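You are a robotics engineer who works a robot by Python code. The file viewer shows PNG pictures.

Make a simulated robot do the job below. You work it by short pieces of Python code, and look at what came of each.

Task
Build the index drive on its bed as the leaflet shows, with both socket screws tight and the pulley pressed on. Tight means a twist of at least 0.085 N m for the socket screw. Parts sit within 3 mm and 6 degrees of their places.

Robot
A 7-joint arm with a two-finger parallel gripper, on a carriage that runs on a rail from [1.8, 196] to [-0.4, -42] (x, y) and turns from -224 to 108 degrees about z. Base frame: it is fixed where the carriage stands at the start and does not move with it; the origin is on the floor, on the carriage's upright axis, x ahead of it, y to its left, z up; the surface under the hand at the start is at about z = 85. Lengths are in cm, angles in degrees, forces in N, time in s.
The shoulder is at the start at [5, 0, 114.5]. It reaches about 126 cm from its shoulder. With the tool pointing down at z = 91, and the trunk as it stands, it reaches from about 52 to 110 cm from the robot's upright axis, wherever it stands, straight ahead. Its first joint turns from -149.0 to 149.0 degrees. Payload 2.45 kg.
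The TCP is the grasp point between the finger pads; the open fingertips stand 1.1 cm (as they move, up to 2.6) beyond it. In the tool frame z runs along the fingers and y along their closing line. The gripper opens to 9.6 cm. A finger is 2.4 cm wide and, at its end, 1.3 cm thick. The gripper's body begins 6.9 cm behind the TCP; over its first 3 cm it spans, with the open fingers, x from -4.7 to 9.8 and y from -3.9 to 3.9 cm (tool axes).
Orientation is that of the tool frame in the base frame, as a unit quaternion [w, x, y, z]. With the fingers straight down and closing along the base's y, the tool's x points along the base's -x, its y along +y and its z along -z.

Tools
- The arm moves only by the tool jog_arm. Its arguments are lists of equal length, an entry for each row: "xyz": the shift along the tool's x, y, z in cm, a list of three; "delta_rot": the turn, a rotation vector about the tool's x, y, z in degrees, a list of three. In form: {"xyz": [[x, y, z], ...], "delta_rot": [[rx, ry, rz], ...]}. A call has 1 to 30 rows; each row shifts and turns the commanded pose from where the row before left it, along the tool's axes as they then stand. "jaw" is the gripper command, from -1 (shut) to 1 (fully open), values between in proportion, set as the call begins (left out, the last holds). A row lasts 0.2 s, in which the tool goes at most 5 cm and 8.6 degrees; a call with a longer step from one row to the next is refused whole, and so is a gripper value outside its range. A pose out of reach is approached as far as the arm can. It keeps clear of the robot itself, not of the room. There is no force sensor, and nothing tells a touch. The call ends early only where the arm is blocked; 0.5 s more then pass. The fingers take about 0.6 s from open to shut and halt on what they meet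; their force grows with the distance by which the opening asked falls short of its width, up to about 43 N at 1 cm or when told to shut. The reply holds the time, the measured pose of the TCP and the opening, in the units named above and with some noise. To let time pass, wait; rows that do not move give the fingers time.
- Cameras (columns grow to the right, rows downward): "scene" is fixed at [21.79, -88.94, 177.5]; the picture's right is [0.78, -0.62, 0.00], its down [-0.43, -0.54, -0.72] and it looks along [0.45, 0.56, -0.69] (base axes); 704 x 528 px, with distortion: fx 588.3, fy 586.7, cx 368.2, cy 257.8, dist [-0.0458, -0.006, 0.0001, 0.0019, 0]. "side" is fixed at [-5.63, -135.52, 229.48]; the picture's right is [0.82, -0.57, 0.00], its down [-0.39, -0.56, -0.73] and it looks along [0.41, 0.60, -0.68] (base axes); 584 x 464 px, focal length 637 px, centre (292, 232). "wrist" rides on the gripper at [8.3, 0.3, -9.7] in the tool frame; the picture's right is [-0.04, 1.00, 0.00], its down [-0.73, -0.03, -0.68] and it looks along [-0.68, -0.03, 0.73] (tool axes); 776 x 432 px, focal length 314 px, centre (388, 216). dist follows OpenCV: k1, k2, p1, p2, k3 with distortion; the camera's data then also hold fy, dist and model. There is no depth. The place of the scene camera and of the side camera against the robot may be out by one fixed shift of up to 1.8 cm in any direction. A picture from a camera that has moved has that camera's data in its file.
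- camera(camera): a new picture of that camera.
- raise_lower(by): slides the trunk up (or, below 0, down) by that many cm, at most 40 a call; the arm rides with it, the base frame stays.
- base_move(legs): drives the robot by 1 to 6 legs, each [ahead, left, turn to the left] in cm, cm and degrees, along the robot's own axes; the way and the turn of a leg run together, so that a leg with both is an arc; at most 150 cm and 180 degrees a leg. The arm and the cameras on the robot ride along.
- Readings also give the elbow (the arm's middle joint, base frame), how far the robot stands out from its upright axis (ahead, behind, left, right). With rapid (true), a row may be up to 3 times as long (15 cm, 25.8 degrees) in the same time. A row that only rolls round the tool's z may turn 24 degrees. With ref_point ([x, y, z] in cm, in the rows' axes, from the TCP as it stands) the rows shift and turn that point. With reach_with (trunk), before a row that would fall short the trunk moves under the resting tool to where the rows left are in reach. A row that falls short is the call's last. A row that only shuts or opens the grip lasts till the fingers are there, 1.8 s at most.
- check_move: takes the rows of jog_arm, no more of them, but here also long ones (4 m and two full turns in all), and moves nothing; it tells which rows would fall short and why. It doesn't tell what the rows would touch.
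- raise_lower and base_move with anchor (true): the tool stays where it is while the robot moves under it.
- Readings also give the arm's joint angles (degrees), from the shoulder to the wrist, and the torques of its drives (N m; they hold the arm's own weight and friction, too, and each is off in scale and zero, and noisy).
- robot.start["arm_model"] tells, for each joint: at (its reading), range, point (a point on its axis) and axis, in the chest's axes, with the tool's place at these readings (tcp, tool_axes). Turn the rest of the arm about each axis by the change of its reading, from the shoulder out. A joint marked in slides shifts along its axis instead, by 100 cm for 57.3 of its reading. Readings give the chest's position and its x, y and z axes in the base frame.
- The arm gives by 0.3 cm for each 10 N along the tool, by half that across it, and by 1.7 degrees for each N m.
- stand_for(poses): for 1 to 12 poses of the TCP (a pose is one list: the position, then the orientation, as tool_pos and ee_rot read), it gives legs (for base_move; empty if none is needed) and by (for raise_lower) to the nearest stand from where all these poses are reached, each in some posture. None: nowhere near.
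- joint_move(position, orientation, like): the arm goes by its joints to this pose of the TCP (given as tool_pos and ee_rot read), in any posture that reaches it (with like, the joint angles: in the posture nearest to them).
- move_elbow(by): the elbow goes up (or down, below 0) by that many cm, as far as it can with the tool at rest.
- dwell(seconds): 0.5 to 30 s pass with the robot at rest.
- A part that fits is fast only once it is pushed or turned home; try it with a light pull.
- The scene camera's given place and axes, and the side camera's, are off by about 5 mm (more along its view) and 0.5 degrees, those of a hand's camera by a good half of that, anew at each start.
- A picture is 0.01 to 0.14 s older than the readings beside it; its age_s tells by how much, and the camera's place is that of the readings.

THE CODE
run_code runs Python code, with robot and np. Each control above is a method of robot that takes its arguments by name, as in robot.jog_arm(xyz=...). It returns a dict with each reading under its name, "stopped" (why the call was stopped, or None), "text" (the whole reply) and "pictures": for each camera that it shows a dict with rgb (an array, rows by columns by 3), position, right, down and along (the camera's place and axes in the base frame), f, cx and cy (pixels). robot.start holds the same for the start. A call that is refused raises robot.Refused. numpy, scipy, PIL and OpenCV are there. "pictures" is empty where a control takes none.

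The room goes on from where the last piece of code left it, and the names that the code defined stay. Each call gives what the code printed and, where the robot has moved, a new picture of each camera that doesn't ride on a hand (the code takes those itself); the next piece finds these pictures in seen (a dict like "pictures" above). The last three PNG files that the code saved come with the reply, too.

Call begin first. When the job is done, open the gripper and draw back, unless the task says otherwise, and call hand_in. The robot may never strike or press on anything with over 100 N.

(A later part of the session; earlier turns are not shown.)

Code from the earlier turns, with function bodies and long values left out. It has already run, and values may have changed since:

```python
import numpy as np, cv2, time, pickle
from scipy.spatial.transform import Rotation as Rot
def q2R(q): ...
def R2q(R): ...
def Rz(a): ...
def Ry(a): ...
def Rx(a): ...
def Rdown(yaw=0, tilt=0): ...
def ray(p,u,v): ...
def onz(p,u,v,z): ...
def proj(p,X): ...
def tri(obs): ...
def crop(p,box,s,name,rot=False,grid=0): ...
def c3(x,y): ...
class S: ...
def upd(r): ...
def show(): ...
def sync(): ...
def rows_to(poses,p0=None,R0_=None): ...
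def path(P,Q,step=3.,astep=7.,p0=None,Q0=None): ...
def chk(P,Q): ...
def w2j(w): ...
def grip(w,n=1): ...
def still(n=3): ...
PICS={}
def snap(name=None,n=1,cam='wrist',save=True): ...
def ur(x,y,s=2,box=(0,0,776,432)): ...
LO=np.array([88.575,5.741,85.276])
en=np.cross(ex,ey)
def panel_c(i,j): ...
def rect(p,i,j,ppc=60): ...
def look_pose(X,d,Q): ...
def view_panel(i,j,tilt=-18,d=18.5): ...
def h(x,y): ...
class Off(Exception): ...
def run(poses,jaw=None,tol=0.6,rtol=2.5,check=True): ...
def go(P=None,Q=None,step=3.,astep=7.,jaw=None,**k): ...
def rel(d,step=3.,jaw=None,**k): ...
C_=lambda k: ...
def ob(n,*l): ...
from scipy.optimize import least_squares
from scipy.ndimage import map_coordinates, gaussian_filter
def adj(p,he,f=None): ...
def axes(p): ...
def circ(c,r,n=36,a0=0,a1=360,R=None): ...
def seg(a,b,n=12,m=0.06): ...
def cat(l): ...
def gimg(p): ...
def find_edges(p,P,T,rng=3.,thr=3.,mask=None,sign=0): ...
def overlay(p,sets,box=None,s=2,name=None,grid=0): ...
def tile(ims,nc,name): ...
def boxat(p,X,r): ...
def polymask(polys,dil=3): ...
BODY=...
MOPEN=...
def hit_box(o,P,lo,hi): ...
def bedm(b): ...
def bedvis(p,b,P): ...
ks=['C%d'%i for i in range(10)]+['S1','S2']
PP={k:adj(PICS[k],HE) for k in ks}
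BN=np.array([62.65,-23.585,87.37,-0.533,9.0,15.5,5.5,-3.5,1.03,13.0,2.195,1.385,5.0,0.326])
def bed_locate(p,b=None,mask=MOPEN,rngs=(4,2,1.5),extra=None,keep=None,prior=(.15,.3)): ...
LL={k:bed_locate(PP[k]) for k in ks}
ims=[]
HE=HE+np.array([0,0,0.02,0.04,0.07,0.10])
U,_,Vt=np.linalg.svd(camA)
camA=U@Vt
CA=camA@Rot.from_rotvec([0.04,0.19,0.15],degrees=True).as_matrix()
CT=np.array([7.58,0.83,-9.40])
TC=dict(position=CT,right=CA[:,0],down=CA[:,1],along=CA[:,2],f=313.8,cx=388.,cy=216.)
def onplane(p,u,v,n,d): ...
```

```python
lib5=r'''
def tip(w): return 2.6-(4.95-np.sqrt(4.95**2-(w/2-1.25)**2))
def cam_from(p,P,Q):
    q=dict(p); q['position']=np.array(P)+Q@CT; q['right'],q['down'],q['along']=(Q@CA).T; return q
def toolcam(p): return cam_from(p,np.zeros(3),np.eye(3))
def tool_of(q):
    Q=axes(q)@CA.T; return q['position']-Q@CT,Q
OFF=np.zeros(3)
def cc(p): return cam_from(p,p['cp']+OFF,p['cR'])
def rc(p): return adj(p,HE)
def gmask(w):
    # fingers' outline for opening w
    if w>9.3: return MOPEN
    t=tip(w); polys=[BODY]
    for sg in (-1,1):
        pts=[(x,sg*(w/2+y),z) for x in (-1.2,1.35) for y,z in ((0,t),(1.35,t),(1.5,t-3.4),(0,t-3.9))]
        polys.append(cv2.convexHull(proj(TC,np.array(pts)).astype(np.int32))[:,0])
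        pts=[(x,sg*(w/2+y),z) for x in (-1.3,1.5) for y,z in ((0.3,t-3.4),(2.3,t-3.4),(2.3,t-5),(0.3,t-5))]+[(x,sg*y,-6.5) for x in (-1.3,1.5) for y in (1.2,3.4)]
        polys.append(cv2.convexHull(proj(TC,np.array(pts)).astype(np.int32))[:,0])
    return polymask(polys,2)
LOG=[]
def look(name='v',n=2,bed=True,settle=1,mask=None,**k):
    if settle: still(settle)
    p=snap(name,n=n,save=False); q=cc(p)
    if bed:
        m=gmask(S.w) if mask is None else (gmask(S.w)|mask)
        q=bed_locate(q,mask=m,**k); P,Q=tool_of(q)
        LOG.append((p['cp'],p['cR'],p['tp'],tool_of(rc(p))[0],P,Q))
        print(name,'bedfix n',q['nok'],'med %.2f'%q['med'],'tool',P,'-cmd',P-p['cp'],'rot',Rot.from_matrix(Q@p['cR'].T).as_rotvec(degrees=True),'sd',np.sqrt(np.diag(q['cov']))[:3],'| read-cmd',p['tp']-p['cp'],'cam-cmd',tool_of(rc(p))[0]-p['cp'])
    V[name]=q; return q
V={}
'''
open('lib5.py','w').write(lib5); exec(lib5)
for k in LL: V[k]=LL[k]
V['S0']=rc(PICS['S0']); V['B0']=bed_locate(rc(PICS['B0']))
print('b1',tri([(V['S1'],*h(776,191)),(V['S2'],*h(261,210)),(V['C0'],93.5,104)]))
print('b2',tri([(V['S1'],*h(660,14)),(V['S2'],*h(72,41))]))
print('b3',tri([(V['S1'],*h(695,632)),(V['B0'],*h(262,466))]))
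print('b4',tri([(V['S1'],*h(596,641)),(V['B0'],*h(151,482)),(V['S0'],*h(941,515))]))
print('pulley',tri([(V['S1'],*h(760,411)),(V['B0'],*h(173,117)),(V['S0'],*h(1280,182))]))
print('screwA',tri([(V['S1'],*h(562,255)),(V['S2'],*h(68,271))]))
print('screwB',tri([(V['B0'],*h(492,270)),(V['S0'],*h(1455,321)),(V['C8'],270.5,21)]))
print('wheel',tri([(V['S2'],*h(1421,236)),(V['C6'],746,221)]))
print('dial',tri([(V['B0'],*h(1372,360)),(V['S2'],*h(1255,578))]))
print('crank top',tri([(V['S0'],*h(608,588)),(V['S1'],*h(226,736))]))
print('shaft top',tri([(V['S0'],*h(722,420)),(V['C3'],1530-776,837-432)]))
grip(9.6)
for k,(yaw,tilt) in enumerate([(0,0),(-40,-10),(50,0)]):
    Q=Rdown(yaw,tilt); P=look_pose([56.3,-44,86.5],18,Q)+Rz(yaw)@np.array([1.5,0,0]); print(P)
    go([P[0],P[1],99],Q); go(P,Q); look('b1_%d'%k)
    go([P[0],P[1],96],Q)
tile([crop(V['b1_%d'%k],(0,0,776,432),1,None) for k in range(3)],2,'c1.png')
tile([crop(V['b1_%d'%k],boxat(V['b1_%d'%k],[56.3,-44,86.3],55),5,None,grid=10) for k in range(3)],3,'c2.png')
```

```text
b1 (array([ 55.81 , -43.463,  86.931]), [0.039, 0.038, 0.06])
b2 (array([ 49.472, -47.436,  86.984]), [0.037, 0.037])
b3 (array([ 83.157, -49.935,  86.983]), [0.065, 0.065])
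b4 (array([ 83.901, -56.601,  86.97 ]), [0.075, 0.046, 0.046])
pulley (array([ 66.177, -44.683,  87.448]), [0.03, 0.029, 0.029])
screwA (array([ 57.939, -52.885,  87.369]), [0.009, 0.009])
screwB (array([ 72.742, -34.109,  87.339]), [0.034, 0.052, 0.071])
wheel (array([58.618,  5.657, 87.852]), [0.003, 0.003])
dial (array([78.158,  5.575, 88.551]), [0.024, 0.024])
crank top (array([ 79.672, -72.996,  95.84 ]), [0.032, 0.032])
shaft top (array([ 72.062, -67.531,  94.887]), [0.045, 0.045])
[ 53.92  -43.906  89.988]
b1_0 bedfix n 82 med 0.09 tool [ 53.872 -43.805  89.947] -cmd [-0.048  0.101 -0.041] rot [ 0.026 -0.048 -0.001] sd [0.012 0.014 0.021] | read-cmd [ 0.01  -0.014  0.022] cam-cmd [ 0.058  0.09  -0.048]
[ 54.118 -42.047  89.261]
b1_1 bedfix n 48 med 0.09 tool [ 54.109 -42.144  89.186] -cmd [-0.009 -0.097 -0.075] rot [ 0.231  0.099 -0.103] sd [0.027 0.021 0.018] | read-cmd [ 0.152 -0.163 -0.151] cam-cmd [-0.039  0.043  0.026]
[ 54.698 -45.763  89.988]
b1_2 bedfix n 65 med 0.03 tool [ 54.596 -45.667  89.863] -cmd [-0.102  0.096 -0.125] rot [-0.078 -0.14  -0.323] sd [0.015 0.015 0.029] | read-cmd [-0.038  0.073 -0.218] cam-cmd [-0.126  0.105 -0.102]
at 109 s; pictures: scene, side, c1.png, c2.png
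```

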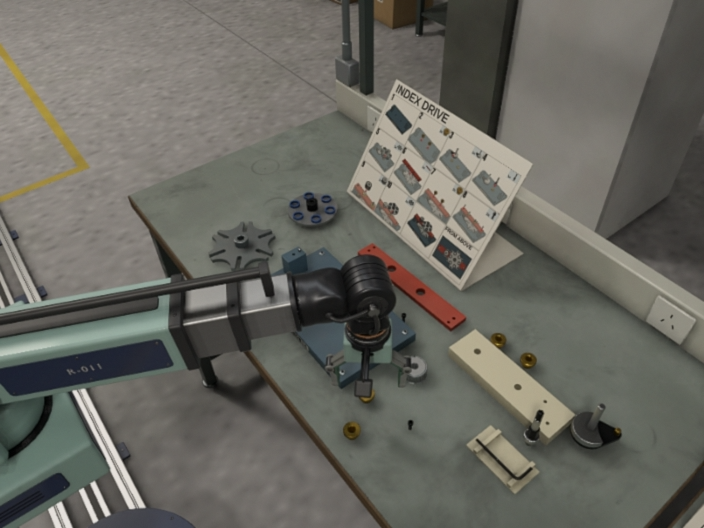

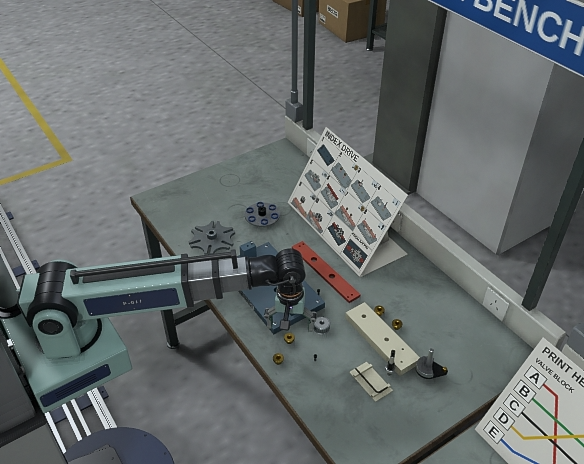

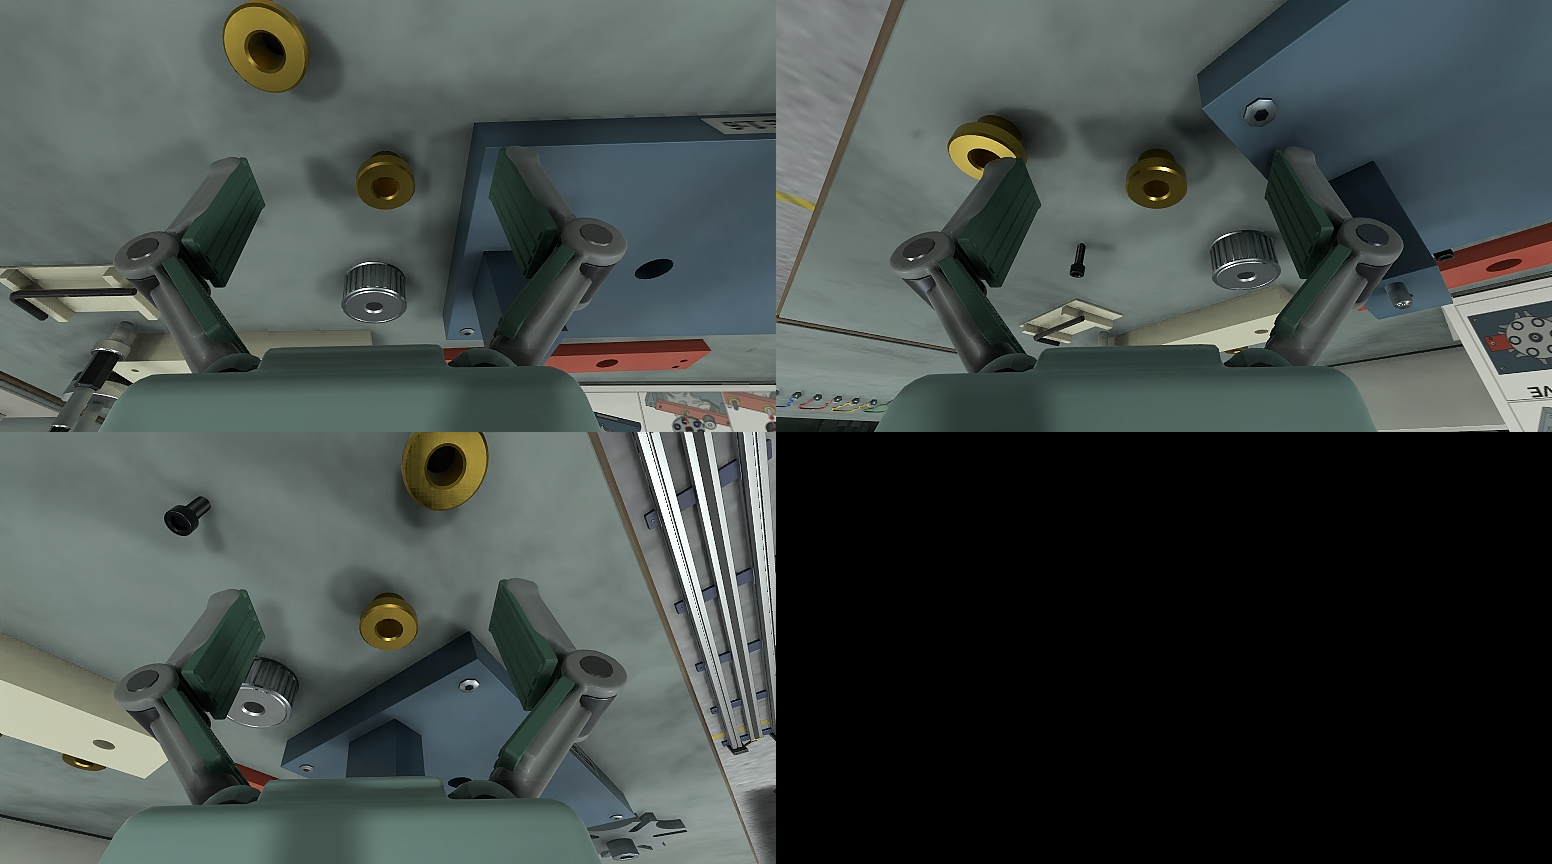

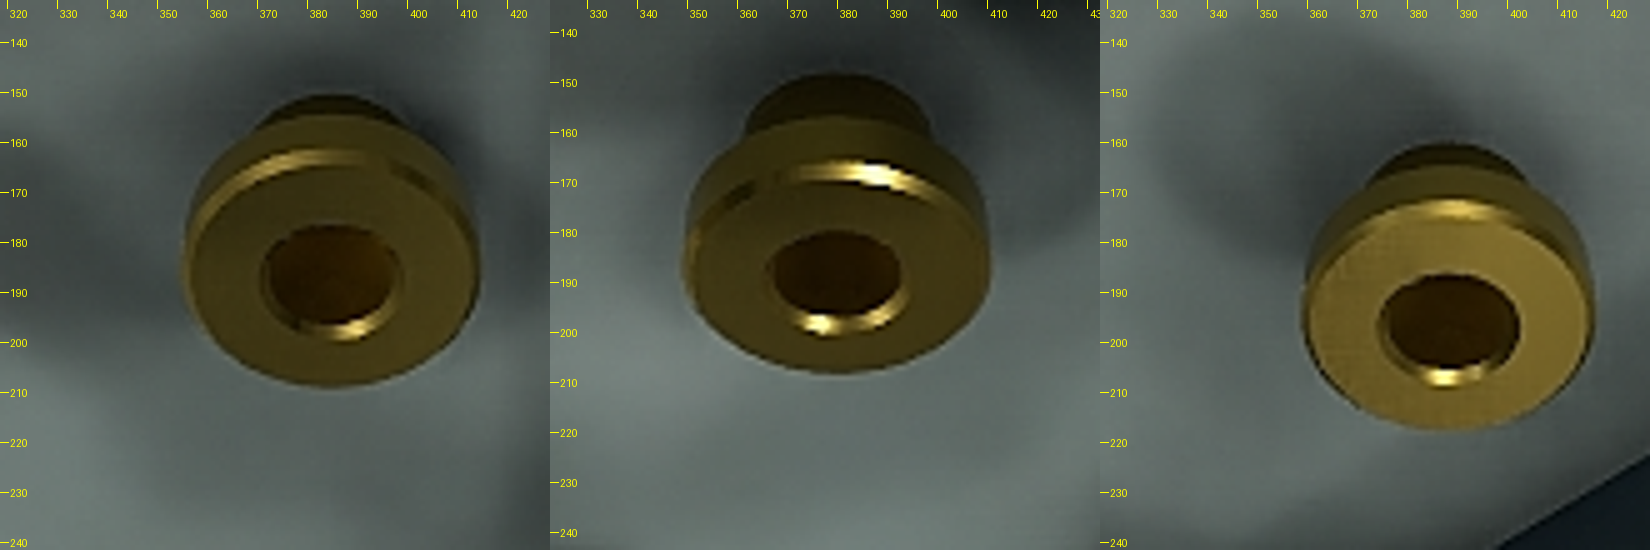

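```python
lib6=r'''
def edges2d(p,uv,n,rng=3.,thr=3.,mask=None,chroma=None):
    g=gimg(p); t=np.c_[n[:,1],-n[:,0]]
    if chroma is not None: g=np.repeat((g@np.array(chroma))[...,None],3,2)
    s=np.arange(-rng-1,rng+1.01,0.25); prof=0
    for k in (-1,0,1):
        q=uv[:,None,:]+s[None,:,None]*n[:,None,:]+k*0.8*t[:,None,:]
        prof=prof+np.stack([map_coordinates(g[...,c],[q[...,1],q[...,0]],order=1,mode='nearest') for c in range(3)],-1)/3
    d=prof[:,4:]-prof[:,:-4]; sc=s[2:-2]; m=np.linalg.norm(d,axis=2)/1.732
    w=m*np.exp(-0.5*(sc/(rng*1.2))**2); i=np.argmax(w[:,2:-2],1)+2; N=np.arange(len(uv))
    for _ in range(3):
        j=np.clip(i,1,len(sc)-2); i=np.where(m[N,j+1]>m[N,j],j+1,np.where(m[N,j-1]>m[N,j],j-1,j))
    i=np.clip(i,2,len(sc)-3); a,b,c=m[N,i-2],m[N,i],m[N,i+2]; den=a-2*b+c
    off=sc[i]+np.clip(np.where(den<-1e-9,0.5*(a-c)/np.minimum(den,-1e-9),0),-1,1)*0.5
    H,W=g.shape[:2]
    ok=(b>thr)&(np.abs(off)<rng)&(uv[:,0]>3)&(uv[:,0]<W-4)&(uv[:,1]>3)&(uv[:,1]<H-4)&(den<0)
    if mask is not None: ok&=~mask[np.clip(uv[:,1].round().astype(int),0,H-1),np.clip(uv[:,0].round().astype(int),0,W-1)]
    return uv+off[:,None]*n,ok
_a=np.radians(np.arange(0,360,4.)); _C=np.c_[np.cos(_a),np.sin(_a)]
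def rev(*rz,c=(0,0)):
    return np.vstack([np.c_[_C*r+c,np.full(len(_C),z)] for r,z in rz])
def hexp(af,z0,z1,ang=0):
    a=np.radians(ang+np.arange(6)*60.); r=af/np.sqrt(3)
    return np.vstack([np.c_[r*np.cos(a),r*np.sin(a),np.full(6,z)] for z in (z0,z1)])
def boxp(x0,x1,y0,y1,z0,z1): return np.array([(x,y,z) for x in (x0,x1) for y in (y0,y1) for z in (z0,z1)],float)
def outline(p,pieces,sp=2.,use=None,occl=None):
    hs=[cv2.convexHull(proj(p,P).astype(np.float32))[:,0].astype(float) for P in pieces]; U=[];N=[];I=[]
    for i,H in enumerate(hs):
        if use is not None and i not in use: continue
        D=np.roll(H,-1,0)-H; L=np.linalg.norm(D,axis=1); cs=np.r_[0,np.cumsum(L)]; s=np.arange(sp/2,cs[-1],sp); j=np.searchsorted(cs,s)-1
        u=H[j]+D[j]*((s-cs[j])/L[j])[:,None]; n=np.c_[D[j,1],-D[j,0]]/L[j][:,None]; n*=np.sign(((u-H.mean(0))*n).sum(1))[:,None]
        k=np.ones(len(u),bool)
        for m,H2 in enumerate(hs):
            if m!=i and (occl is None or m in occl.get(i,[])): k&=np.array([cv2.pointPolygonTest(H2.astype(np.float32),(float(a),float(b)),True)<-1.5 for a,b in u])
        U.append(u[k]);N.append(n[k]);I.append(np.full(k.sum(),i))
    return np.vstack(U),np.vstack(N),np.concatenate(I)
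def fit(views,model,x0,free,rngs=(4,2.5,1.5),masks=None,thr=3,shift=0,prior=None,use=None,occl=None,chroma=None,verbose=True):
    """model(x)->(pieces,curves or None); shift>0: each view may shift by that sd (cm)"""
    x=np.array(x0,float); free=list(free); nv=len(views); sh=np.zeros((nv,3)); xi=x.copy()
    for v in views: gimg(v)
    def vs(sh): return [dict(v,position=v['position']+s) for v,s in zip(views,sh)]
    for rng in rngs:
        pcs,cur=model(x); E=[]
        for k,v in enumerate(vs(sh)):
            m=masks[k] if masks is not None else gmask(v['w']); e={}
            if pcs:
                u,n,I=outline(v,pcs,use=use,occl=occl); u2,ok=edges2d(v,u,n,rng,thr,m,chroma); e['s']=(u2[ok],n[ok],I[ok])
            if cur is not None:
                u2,n,ok=find_edges(v,cur[0],cur[1],rng,thr,m); e['c']=(u2,n,ok)
            E.append(e)
        def f(y):
            xx=x.copy(); xx[free]=y[:len(free)]; s_=y[len(free):].reshape(-1,3) if shift else sh; pcs,cur=model(xx); r=[]
            for v,e in zip(vs(s_),E):
                if 's' in e:
                    u,n,I=e['s']
                    for i in np.unique(I):
                        k=I==i; r.append(((n[k]@proj(v,pcs[i]).T).max(1)-(u[k]*n[k]).sum(1))/0.25)
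                if 'c' in e:
                    u,n,ok=e['c']; r.append(((proj(v,cur[0][ok])-u[ok])*n[ok]).sum(1)/0.25)
            if shift: r.append(np.repeat(s_.ravel()/shift/3,9))
            for i,sd in (prior or {}).items(): r.append(np.full(16,(xx[i]-xi[i])/sd/4))
            return np.concatenate(r)
        o=least_squares(f,np.r_[x[free],sh.ravel() if shift else []],loss='cauchy' if rng<3 else 'soft_l1',max_nfev=30,diff_step=None)
        x[free]=o.x[:len(free)]
        if shift: sh=o.x[len(free):].reshape(-1,3)
    sd=np.sqrt(np.diag(np.linalg.pinv(o.jac.T@o.jac)))[:len(free)]
    if verbose: print('fit',x,'sd',sd,'med %.2f n %d'%(np.median(np.abs(o.fun))*.25,len(o.fun)),sh.round(2).tolist() if shift else '')
    fit.E=E; fit.V=vs(sh); fit.M=model(x); fit.use=use; fit.occl=occl
    return x
def fitshow(X,r=55,s=5,name='f.png',nc=3):
    ims=[]
    for v,e in zip(fit.V,fit.E):
        sets=[]
        if fit.M[0]: sets+=[(outline(v,fit.M[0],occl=fit.occl)[0],'red'),(e['s'][0],'cyan')]
        if 'c' in e: sets+=[(fit.M[1][0],'red'),(e['c'][0][e['c'][2]],'cyan')]
        ims.append(overlay(v,[a for a in sets if len(a[0])],boxat(v,X,r) if r else None,s,grid=20))
    if name: tile(ims,min(nc,len(ims)),name)
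    return ims
def place(pcs,c,R=None): return [(P if R is None else P@R.T)+np.array(c) for P in pcs]
def tiltR(a,b,yaw=0): return Rot.from_rotvec([a,b,0],degrees=True).as_matrix()@Rz(yaw)
# clearance check
WORLD={}
def sd_obj(o,P):
    if o[0]=='box':
        d=np.abs(P-(np.array(o[1])+o[2])/2)-(np.array(o[2])-o[1])/2
    else:
        _,c,r,z0,z1=o; d=np.c_[np.hypot(P[:,0]-c[0],P[:,1]-c[1])-r,np.abs(P[:,2]-(z0+z1)/2)-(z1-z0)/2]
    return np.linalg.norm(np.maximum(d,0),axis=1)+np.minimum(d.max(1),0)
def grid3(x,y,z,st=0.5):
    g=[np.linspace(a,b,max(2,int(abs(b-a)/st)+1)) for a,b in (x,y,z)]; return np.stack(np.meshgrid(*g),-1).reshape(-1,3)
def hand_pts(w):
    t=tip(w); l=[grid3((-4.7,4.7),(-3.9,3.9),(-6.9,-10),1.2),grid3((4.7,10),(-2.2,2.6),(-7.5,-12),1.2)]
    for sg in (-1,1):
        l+=[grid3((-1.2,1.2),(sg*w/2,sg*(w/2+1.35)),(t,t-3.3),.4),grid3((-1.4,1.4),(sg*w/2,sg*(w/2+2.3)),(t-3.3,t-5.2),.7),grid3((-1.4,1.4),(sg*min(w/2,1.2),sg*max(w/2+2,3.4)),(t-5.2,-6.9),.9)]
    return np.vstack(l)
def clear(poses,w,skip=()):
    H=hand_pts(w); out={}
    P=np.vstack([H@Q.T+p for p,Q in poses])
    for k,o in WORLD.items():
        if k not in skip: out[k]=round(float(sd_obj(o,P).min()),2)
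    out['leaflet']=round(float(np.where((P[:,1]>-39)&(P[:,1]<8)&(P[:,2]<114),(P-LO)@en,9).min()),2)
    return sorted(out.items(),key=lambda a:a[1])[:4]
def safe(P=None,Q=None,step=3.,astep=7.,m=0.5,skip=(),**k):
    P=S.cp if P is None else P; Q=S.cR if Q is None else Q
    c=clear(path(P,Q,0.7,4),S.w,skip)
    if c[0][1]<m: raise Off('clearance '+str(c))
    go(P,Q,step,astep,**k); return c
def travel(P,Q,z=101,**k):
    P=np.array(P,float)
    if S.cp[2]<z: safe([S.cp[0],S.cp[1],z],None,m=-9)
    safe([P[0],P[1],max(z,P[2])],Q,step=4,astep=8)
    return safe(P,Q,**k)
'''
open('lib6.py','w').write(lib6); exec(lib6)
WORLD.update(table=('box',(40,-120,70),(130,50,85.0)),bed=('box',(53.5,-39.2,85),(71.8,-8,87.4)),postL=('box',(60.5,-12,87),(65,-9.2,93.2)),postR=('box',(60.3,-38,87),(64.8,-35.2,93.2)),
 b1=('cyl',(55.81,-43.46),1.6,85,87),b2=('cyl',(49.47,-47.44),1.6,85,87),b3=('cyl',(83.16,-49.93),1.6,85,87),b4=('cyl',(83.9,-56.6),1.6,85,87),pulley=('cyl',(66.18,-44.68),2.3,85,87.5),
 sA=('cyl',(57.94,-52.88),.55,85,87.4),sB=('cyl',(72.74,-34.11),.55,85,87.4),wheel=('cyl',(58.6,5.66),8,85,86),wheelhub=('cyl',(58.6,5.66),1.7,85,87.9),dial=('cyl',(78.16,5.58),6,85,86.5),dialhub=('cyl',(78.16,5.58),1.5,85,88.6),
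 crank=('cyl',(79.67,-73),5.5,85,90),crankshaft=('cyl',(79.67,-73),.7,85,95.9),shaft=('cyl',(72.06,-67.53),1.3,85,95),block=('box',(73.5,-69.5,85),(82,-45,88)),bridge=('box',(77.5,-42,85),(83,-12,86.3)),stand=('box',(60,-73,85),(69,-61,87.5)))
def bushm(x):
    cx,cy,cz,R,r,hf,H,rb,a,b=x; T=tiltR(a,b); ch=0.1
    pcs=[rev((R-ch,0),(R,-ch),(R,-hf+.03)),rev((r,-hf),(r,-H+ch),(r-ch,-H))]
    return place(pcs,(cx,cy,cz),T),circ((cx,cy,cz),rb,30,R=T)
vs=[V['b1_%d'%k] for k in range(3)]
xb=fit(vs,bushm,[55.81,-43.46,86.95,1.5,1.0,.7,2.0,.7,0,0],range(8),shift=0.03)
fitshow(xb[:3]-[0,0,.5])
# table height from the bed's lower edge
print(onplane(V['b1_0'],560,119,[1,0,0],53.5), tri([(V['b1_0'],474,123),(V['b1_1'],1198-776,75),(V['b1_2'],470,631-432)]))
```

```text
fit [ 55.85  -43.454  86.988   1.487   0.994   0.753   2.004   0.722   0.      0.   ] sd [0.028 0.018 0.037 0.005 0.009 0.01  0.017 0.003] med 0.06 n 426 [[0.0, 0.0, 0.01], [-0.01, -0.0, 0.01], [0.0, -0.0, -0.02]]
[ 53.5   -34.873  85.069] (array([ 53.501, -38.975,  85.11 ]), [0.041, 0.046, 0.047])
at 109 s; pictures: f.png
```

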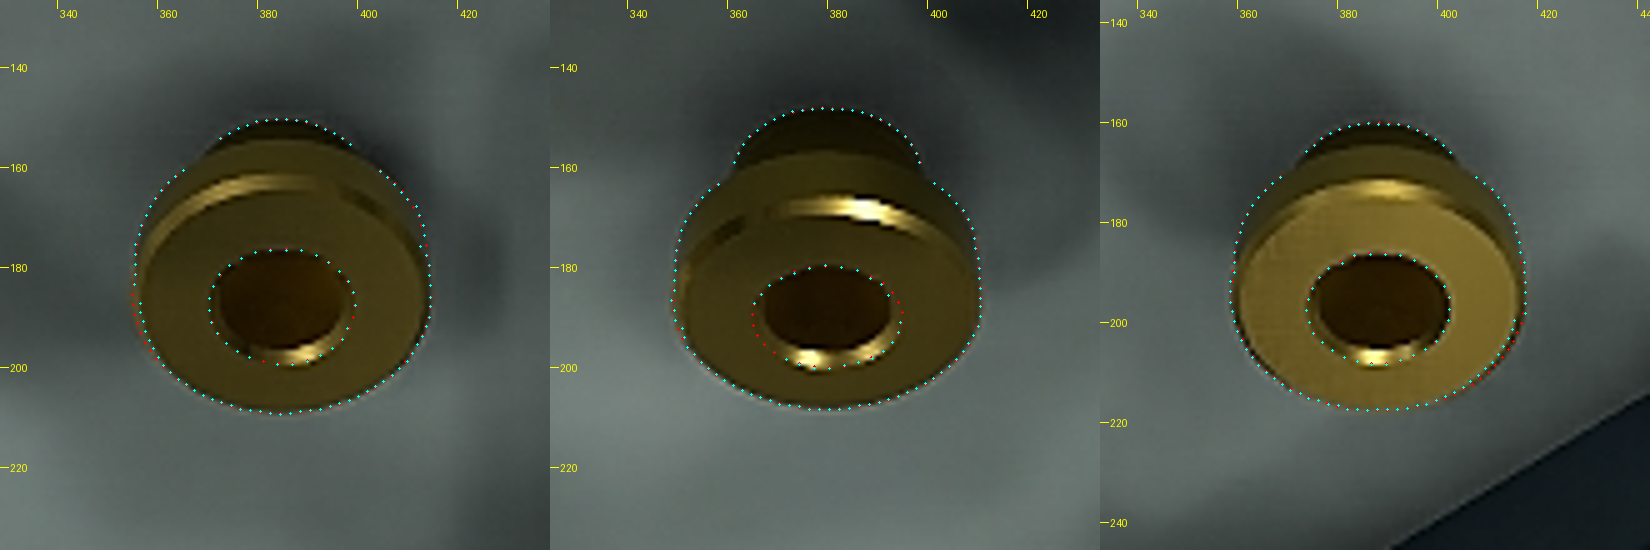

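```python
def bedpt(x,y,z=0): return Rz(BN[3])@np.array([x,y,z],float)+BN[:3]
def servo(Pd,Qd=None,n=3,tol=0.025,name='v',rot=True,**k):
    Qd=S.cR if Qd is None else Qd
    for i in range(n+1):
        q=look(name,**k); P,Q=tool_of(q); e=np.array(Pd)-P; dR=Rot.from_matrix(Qd@Q.T)
        if (np.abs(e).max()<tol and (not rot or np.degrees(dR.magnitude())<0.25)) or i==n: return q
        assert np.abs(e).max()<0.6
        go(S.cp+e,dR.as_matrix()@S.cR if rot else None)
grip(4.4)
print(travel([55.85,-43.45,92],Rdown(0,0),z=97))
print(safe([55.85,-43.45,88.95],step=1.5,skip=['b1']))
q=servo([55.85,-43.454,88.9],Rdown(0,0))
x=fit([q],bushm,xb,[0,1]); 
overlay(q,[(q['E'],'yellow'),(fit.E[0]['s'][0],'cyan')],name='c1.png'); show()
```

```text
[('bed', 2.21), ('b1', 2.55), ('postR', 3.2), ('b2', 4.38)]
[('bed', 0.72), ('table', 1.44), ('postR', 3.07), ('b2', 3.6)]
v bedfix n 85 med 0.11 tool [ 55.823 -43.419  88.892] -cmd [-0.027  0.031 -0.058] rot [ 0.111 -0.324 -0.193] sd [0.009 0.012 0.01 ] | read-cmd [ 0.08  0.08 -0.16] cam-cmd [-0.051  0.111 -0.052]
v bedfix n 84 med 0.08 tool [ 55.798 -43.482  88.878] -cmd [-0.078  0.004 -0.08 ] rot [ 0.152  0.024 -0.374] sd [0.009 0.01  0.009] | read-cmd [ 0.033 -0.105 -0.188] cam-cmd [-0.025  0.031 -0.043]
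v bedfix n 82 med 0.11 tool [ 55.927 -43.462  88.881] -cmd [-0.001 -0.004 -0.1  ] rot [-0.136 -0.011 -0.071] sd [0.009 0.012 0.01 ] | read-cmd [ 0.162 -0.122 -0.19 ] cam-cmd [ 0.026  0.034 -0.071]
v bedfix n 84 med 0.09 tool [ 55.784 -43.474  88.965] -cmd [-0.067 -0.024 -0.034] rot [-0.05  -0.358 -0.29 ] sd [0.009 0.011 0.01 ] | read-cmd [ 0.029 -0.07  -0.04 ] cam-cmd [ 0.004 -0.052 -0.009]
fit [ 55.828 -43.458  86.988   1.487   0.994   0.753   2.004   0.722   0.      0.   ] sd [0.002 0.002] med 0.15 n 118 
t 118.7 p [ 55.88 -43.52  88.96] cmd [ 55.851 -43.45   89.   ] err [ 0.029 -0.07  -0.04 ] rerr [-0.136 -0.353 -0.301] w 4.36 
   q [ 24.7  86.    3.    2.9   0.2 -85.7 -24.6] tq [-1.45 20.41 -3.69 -3.52 -0.26  0.32  0.07] stop None
at 119 s; pictures: scene, side, c1.png
```

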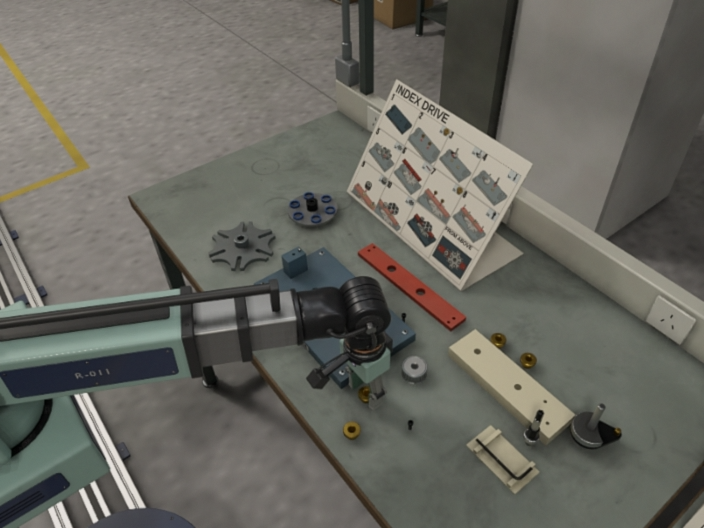

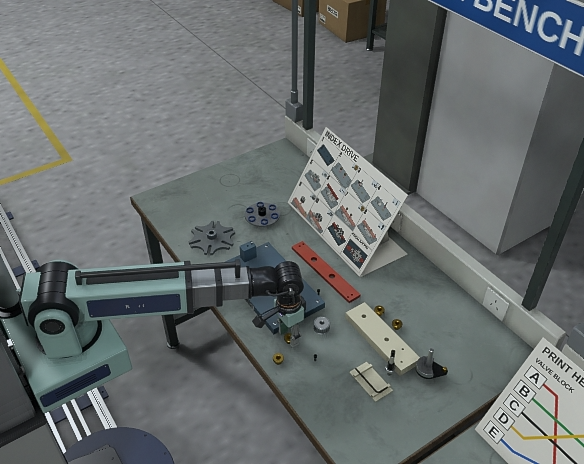

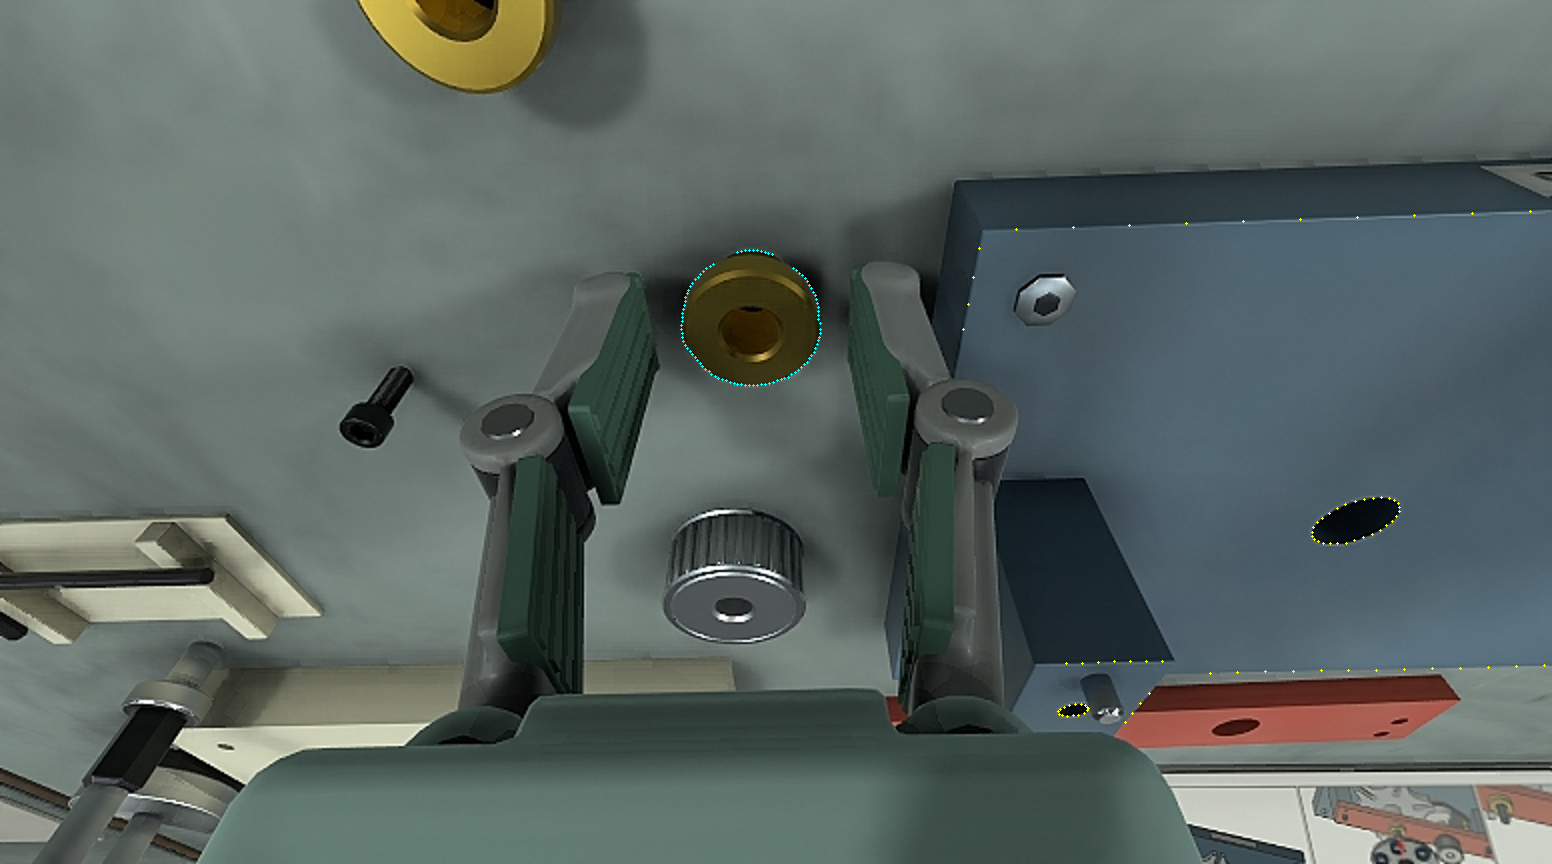

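```python
grip(3.4); grip(2.0); q=look('g'); print('w',S.w)
x1=fit([q],bushm,x,[0,1]); P,Q=tool_of(q); print('in hand',Q.T@(x1[:3]-P))
rel([0,0,1.0],step=0.5); rel([0,0,3],step=1.5)
q2=look('g2'); P2,Q2=tool_of(q2); x2=x1.copy(); x2[:3]=P2+Q2@Q.T@(x1[:3]-P)
x2=fit([q2],bushm,x2,[0,1,2]); print('in hand',Q2.T@(x2[:3]-P2)); a=fitshow(x2[:3],name=None)
x3=fit([q2],bushm,x2,[0,1,2,8,9]); print('in hand',Q2.T@(x3[:3]-P2))
tile([crop(q,boxat(q,x1[:3],55),5,None,grid=20)]+a,2,'c1.png'); show()
```

```text
g bedfix n 85 med 0.13 tool [ 55.805 -43.467  88.965] -cmd [-0.046 -0.017 -0.035] rot [ 0.292  0.02  -0.275] sd [0.009 0.011 0.01 ] | read-cmd [ 0.029 -0.07  -0.03 ] cam-cmd [-0.128  0.009 -0.031]
w 2.98
fit [ 55.845 -43.467  86.988   1.487   0.994   0.753   2.004   0.722   0.      0.   ] sd [0.002 0.003] med 0.12 n 88 
in hand [-0.041 -0.015  1.977]
g2 bedfix n 91 med 0.09 tool [ 55.798 -43.471  92.991] -cmd [-0.053 -0.021 -0.009] rot [ 0.234  0.019 -0.291] sd [0.01  0.019 0.017] | read-cmd [ 0.079  0.04  -0.12 ] cam-cmd [0.05  0.091 0.004]
fit [ 55.845 -43.475  91.006   1.487   0.994   0.753   2.004   0.722   0.      0.   ] sd [0.008 0.003 0.013] med 0.07 n 83 
in hand [-0.048 -0.016  1.985]
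fit [ 55.846 -43.476  91.007   1.487   0.994   0.753   2.004   0.722   0.128   0.092] sd [0.008 0.005 0.014 0.436 0.27 ] med 0.07 n 84 
in hand [-0.049 -0.017  1.984]
t 122.9 p [ 55.93 -43.41  92.88] cmd [ 55.851 -43.45   93.   ] err [ 0.079  0.04  -0.12 ] rerr [ 0.322 -0.009 -0.186] w 2.98 
   q [ 24.8  90.1   3.    2.9   0.4 -90.3 -24.6] tq [-1.7  19.79 -0.42 -1.43 -0.22  0.42  0.04] stop None
at 123 s; pictures: scene, side, c1.png
```

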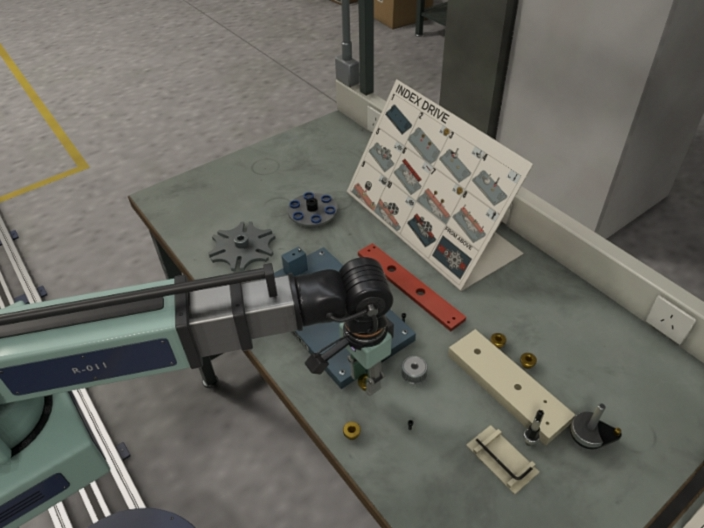

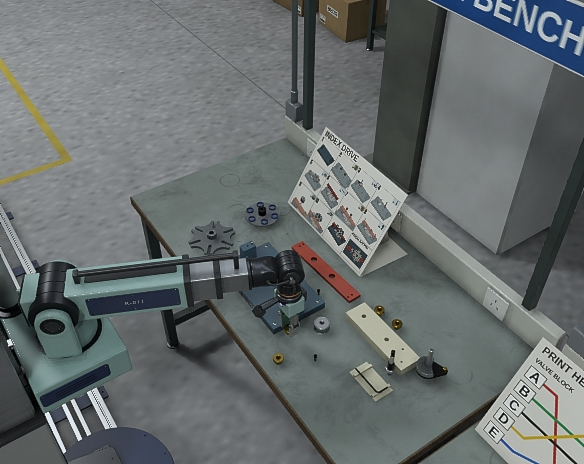

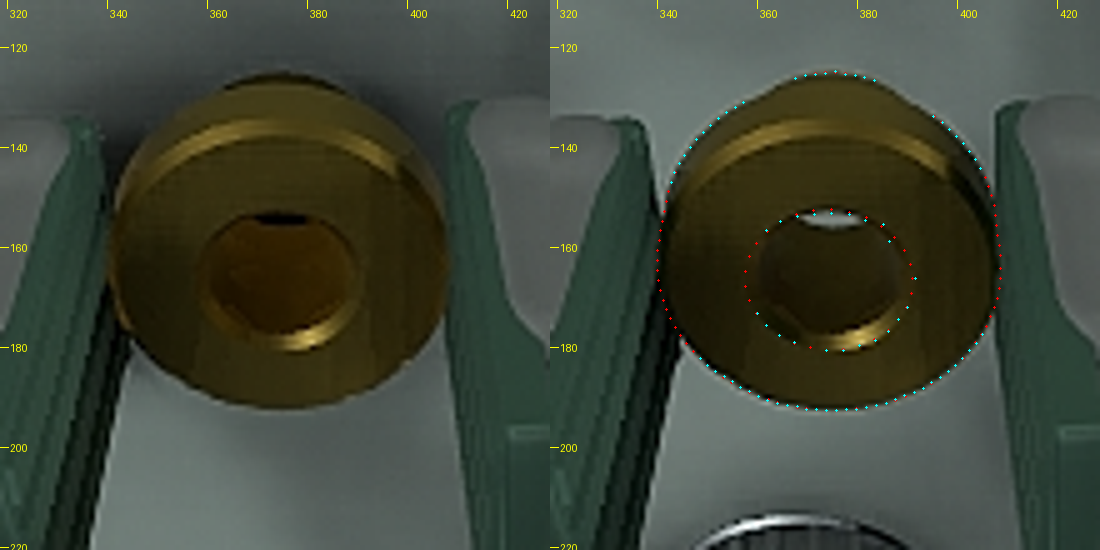

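```python
def heldmask(pcs):
    return polymask([cv2.convexHull(proj(TC,P).astype(np.int32))[:,0] for P in pcs],3)
def align(pt,X,n=4,tol=0.025,ztol=0.06,name='v',gain=0.9,**k):
    for i in range(n+1):
        q=look(name,**k); P,Q=tool_of(q); e=np.array(X)-(P+Q@pt); print('   miss',e)
        if (np.abs(e[:2]).max()<tol and abs(e[2])<ztol) or i==n: return q
        assert np.abs(e).max()<0.8
        go(S.cp+e*gain,None)
def to_tool(q,pcs):
    P,Q=tool_of(q); return [(A-P)@Q for A in pcs]
HB=Q2.T@(x2[:3]-P2); HM=heldmask(to_tool(q2,bushm(x2)[0])); tipb=Q2.T@(x2[:3]-[0,0,2]-P2)
del WORLD['b1']
H1=bedpt(0,5.5); H2=bedpt(0,-3.5)
Q=Rdown(0,0); print(travel(H1+[0,0,1.5]-Q@tipb,Q,z=99)); safe(H1+[0,0,.35]-Q@tipb,step=1)
q=align(tipb,H1+[0,0,.3],mask=HM)
overlay(q,[(q['E'],'yellow'),(circ(H1,1.03)[0],'red')],name='c1.png'); show()
```

```text
[('postL', 2.29), ('bed', 2.86), ('table', 5.26), ('postR', 13.36)]
v bedfix n 112 med 0.15 tool [ 62.671 -18.075  91.639] -cmd [ 0.019 -0.018 -0.066] rot [ 0.114  0.029 -0.199] sd [0.01  0.012 0.005] | read-cmd [ 0.048 -0.004 -0.085] cam-cmd [ 0.042  0.017 -0.106]
   miss [-0.017  0.011  0.016]
t 128.6 p [ 62.7  -18.06  91.62] cmd [ 62.652 -18.056  91.705] err [ 0.048 -0.004 -0.085] rerr [ 0.     0.115 -0.229] w 2.98 
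   q [ -1.9  88.8   3.5   3.4   0.1 -88.9   2.1] tq [-1.81 21.1  -1.29 -1.88 -0.15  0.34  0.06] stop None
at 129 s; pictures: scene, side, c1.png
```

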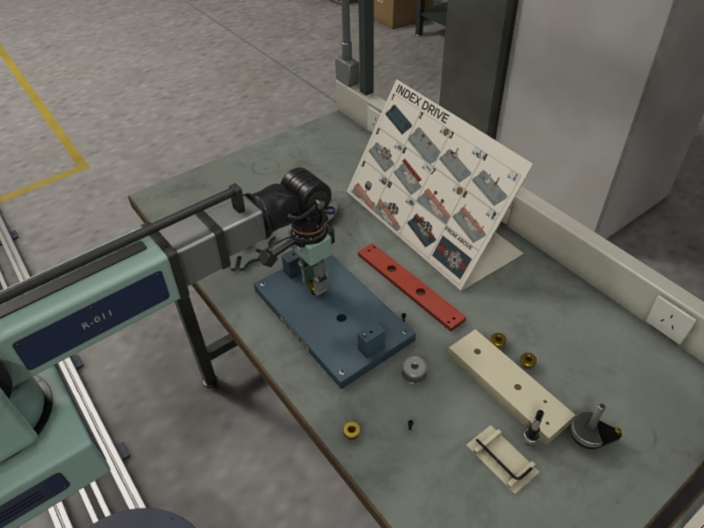

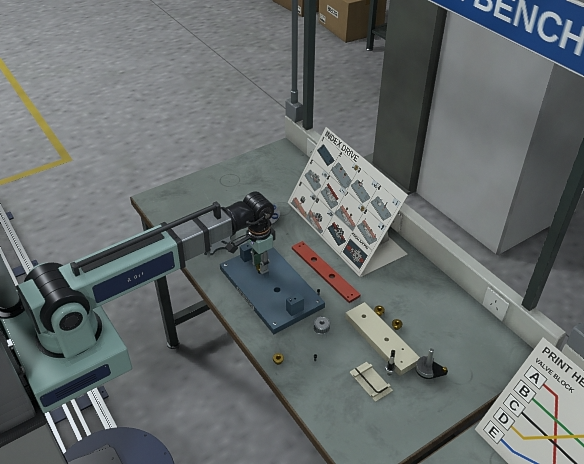

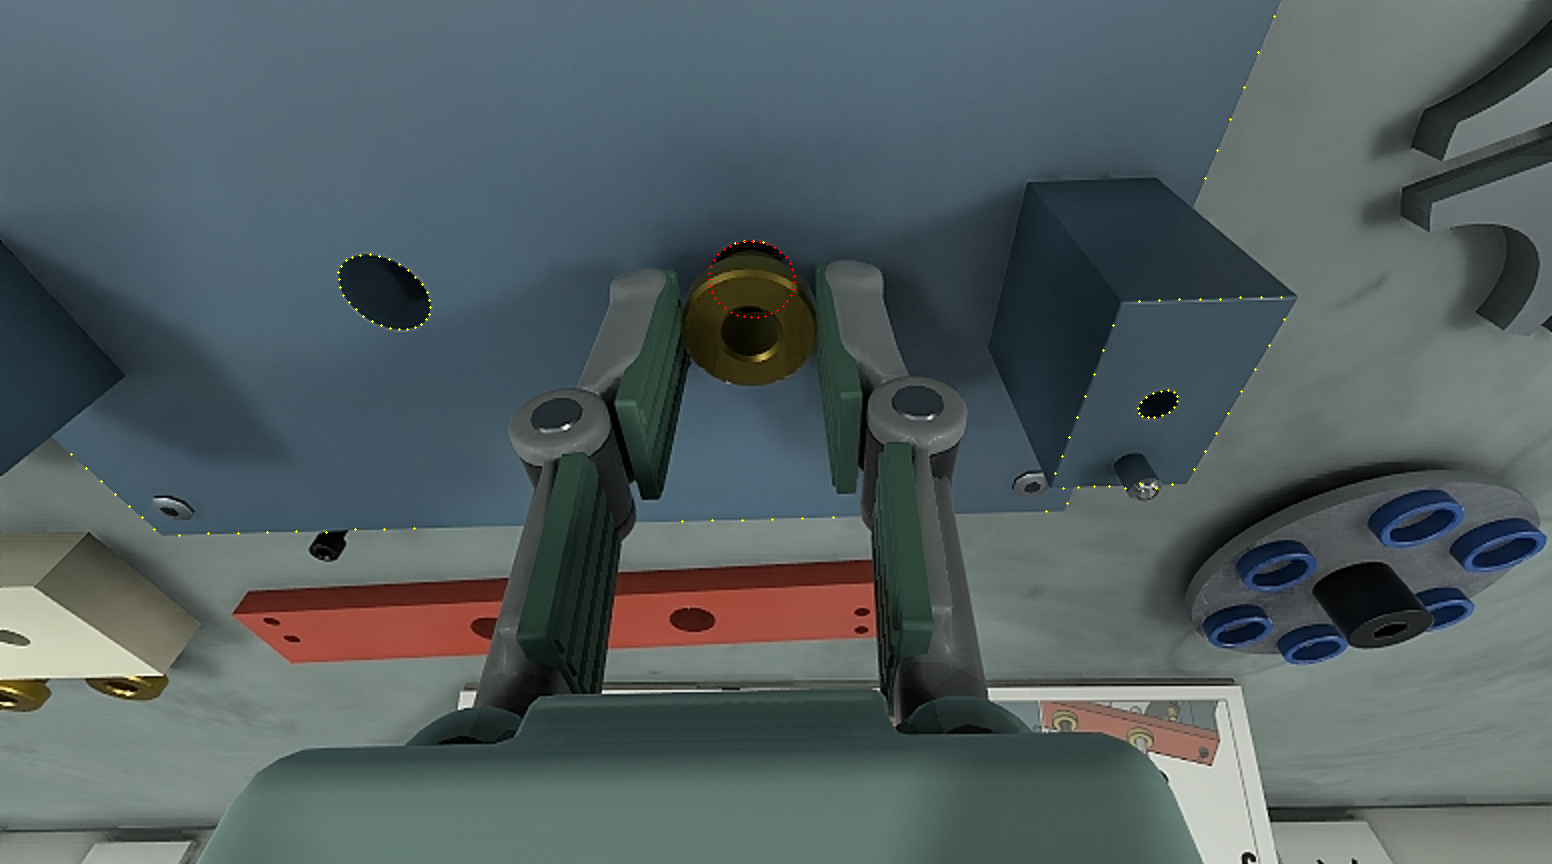

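```python
def bush_state(q,hb):
    P,Q=tool_of(q); x=xb.copy(); x[:3]=P+Q@hb
    x=fit([q],bushm,x,[0,1,2],verbose=False); print('   bush top',x[:3],'in hand',Q.T@(x[:3]-P),'tq',S.tq[:4]); return x
for dz in (0.5,0.4,0.4,0.2,0.2):
    rel([0,0,-dz],step=0.2); q=look(mask=HM); x=bush_state(q,HB)
    if tool_of(q)[0][2]-S.cp[2]>0.2: break
crop(q,(250,80,520,260),4,'c1.png')
```

```text
v bedfix n 106 med 0.12 tool [ 62.679 -18.075  91.176] -cmd [ 0.027 -0.019 -0.029] rot [ 0.113 -0.009 -0.201] sd [0.009 0.01  0.004] | read-cmd [ 0.068 -0.004  0.035] cam-cmd [ 0.083  0.036 -0.032]
   bush top [ 62.706 -18.086  89.214] in hand [-0.026 -0.015  1.962] tq [-1.08 21.11 -1.38 -2.29]
v bedfix n 106 med 0.14 tool [ 62.686 -18.077  90.744] -cmd [ 0.034 -0.021 -0.061] rot [ 0.101  0.021 -0.201] sd [0.01  0.01  0.004] | read-cmd [ 0.048  0.016 -0.135] cam-cmd [ 0.075  0.012 -0.011]
   bush top [ 62.732 -18.088  88.754] in hand [-0.046 -0.014  1.989] tq [-1.29 20.5  -1.71 -2.34]
v bedfix n 106 med 0.12 tool [ 62.691 -18.082  90.331] -cmd [ 0.038 -0.026 -0.073] rot [ 0.118  0.005 -0.2  ] sd [0.008 0.008 0.004] | read-cmd [ 0.118 -0.064 -0.025] cam-cmd [-0.035  0.049 -0.06 ]
   bush top [ 62.733 -18.091  88.351] in hand [-0.042 -0.013  1.98 ] tq [-1.48 21.14 -2.05 -2.54]
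v bedfix n 106 med 0.12 tool [ 62.691 -18.08   90.21 ] -cmd [ 0.038 -0.024  0.005] rot [ 0.102  0.025 -0.204] sd [0.009 0.009 0.004] | read-cmd [ 0.028 -0.034 -0.105] cam-cmd [ 0.052 -0.052  0.017]
   bush top [ 62.737 -18.093  88.223] in hand [-0.047 -0.016  1.987] tq [-1.53 20.81 -2.86 -2.64]
v bedfix n 106 med 0.13 tool [ 62.684 -18.086  90.169] -cmd [ 0.031 -0.029  0.164] rot [ 0.213 -0.034 -0.204] sd [0.008 0.009 0.004] | read-cmd [ 0.078 -0.094  0.175] cam-cmd [ 0.043 -0.053  0.176]
   bush top [ 62.735 -18.094  88.179] in hand [-0.05  -0.015  1.99 ] tq [-1.18 18.11 -2.51 -2.77]
at 135 s; pictures: scene, side, c1.png
```

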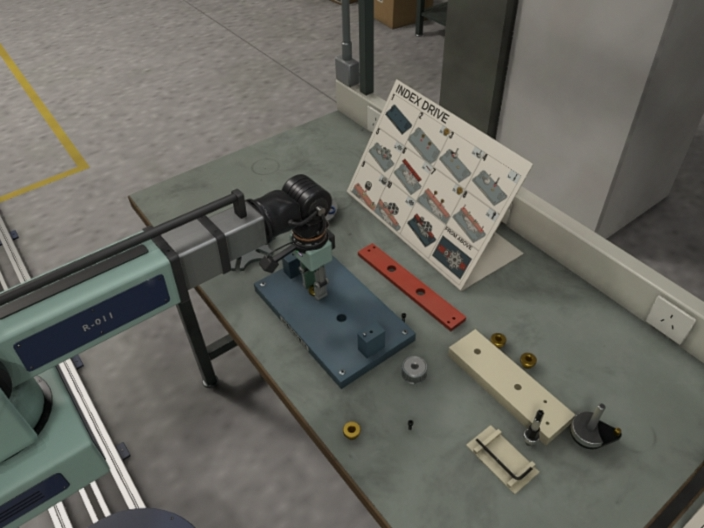

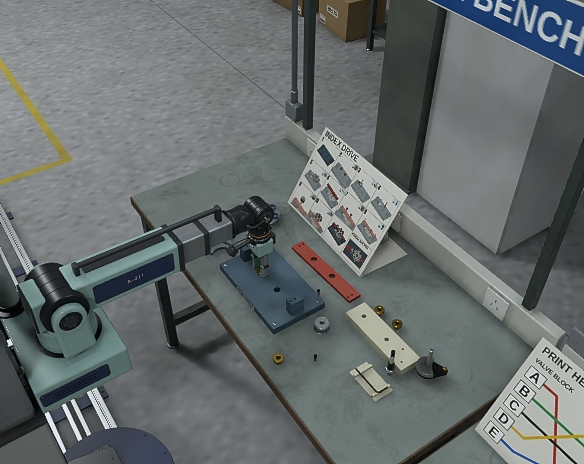

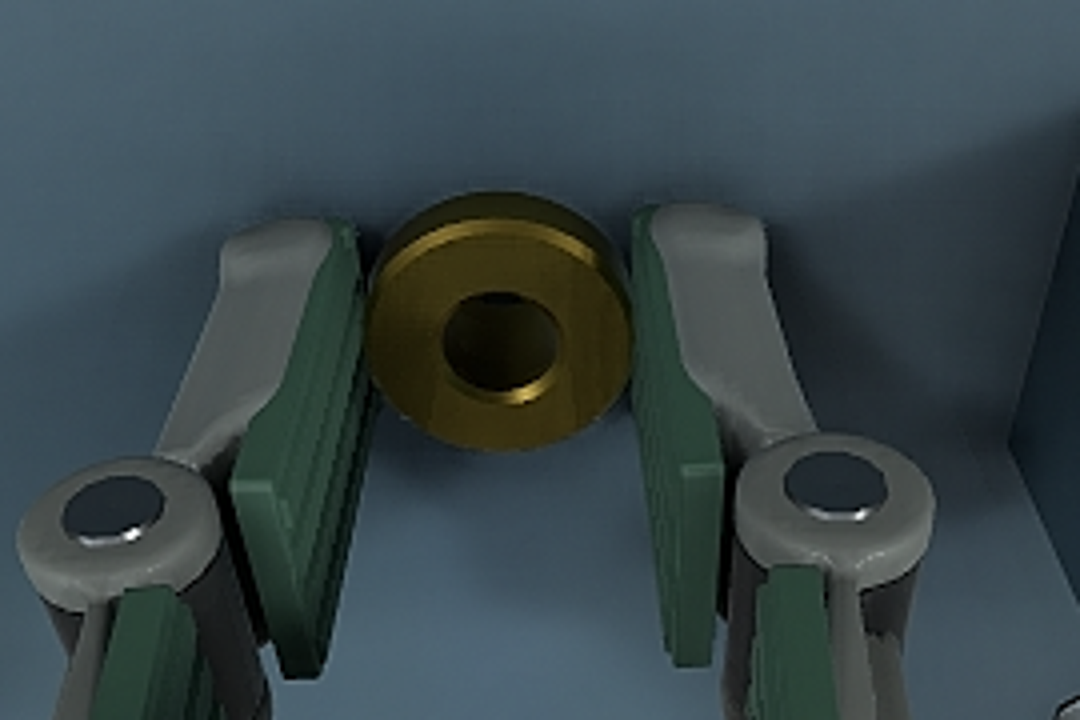

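```python
z0=S.cp[2]
rel([0,0,-0.3],step=0.15); q=look(mask=HM); x=bush_state(q,HB)
go([S.cp[0],S.cp[1],z0+0.4],step=0.2); q=look(mask=HM); x=bush_state(q,HB)
```

```text
v bedfix n 23 med 0.12 tool [ 62.686 -18.074  89.864] -cmd [ 0.034 -0.018  0.159] rot [-0.567  0.846  0.444] sd [0.038 0.023 0.012] | read-cmd [ 0.078 -0.094  0.475] cam-cmd [-0.058 -0.092  0.453]
   bush top [ 62.726 -18.116  87.829] in hand [-0.07  -0.022  2.034] tq [-1.89 12.79 -2.42 -3.14]
v bedfix n 106 med 0.10 tool [ 62.706 -18.045  90.344] -cmd [ 0.054  0.011 -0.06 ] rot [ 0.03   0.107 -0.202] sd [0.008 0.008 0.004] | read-cmd [ 0.058 -0.134 -0.055] cam-cmd [ 0.066  0.042 -0.087]
   bush top [ 62.742 -18.061  88.367] in hand [-0.04  -0.017  1.978] tq [-2.42 21.8  -0.7  -0.59]
at 138 s; pictures: scene, side
```

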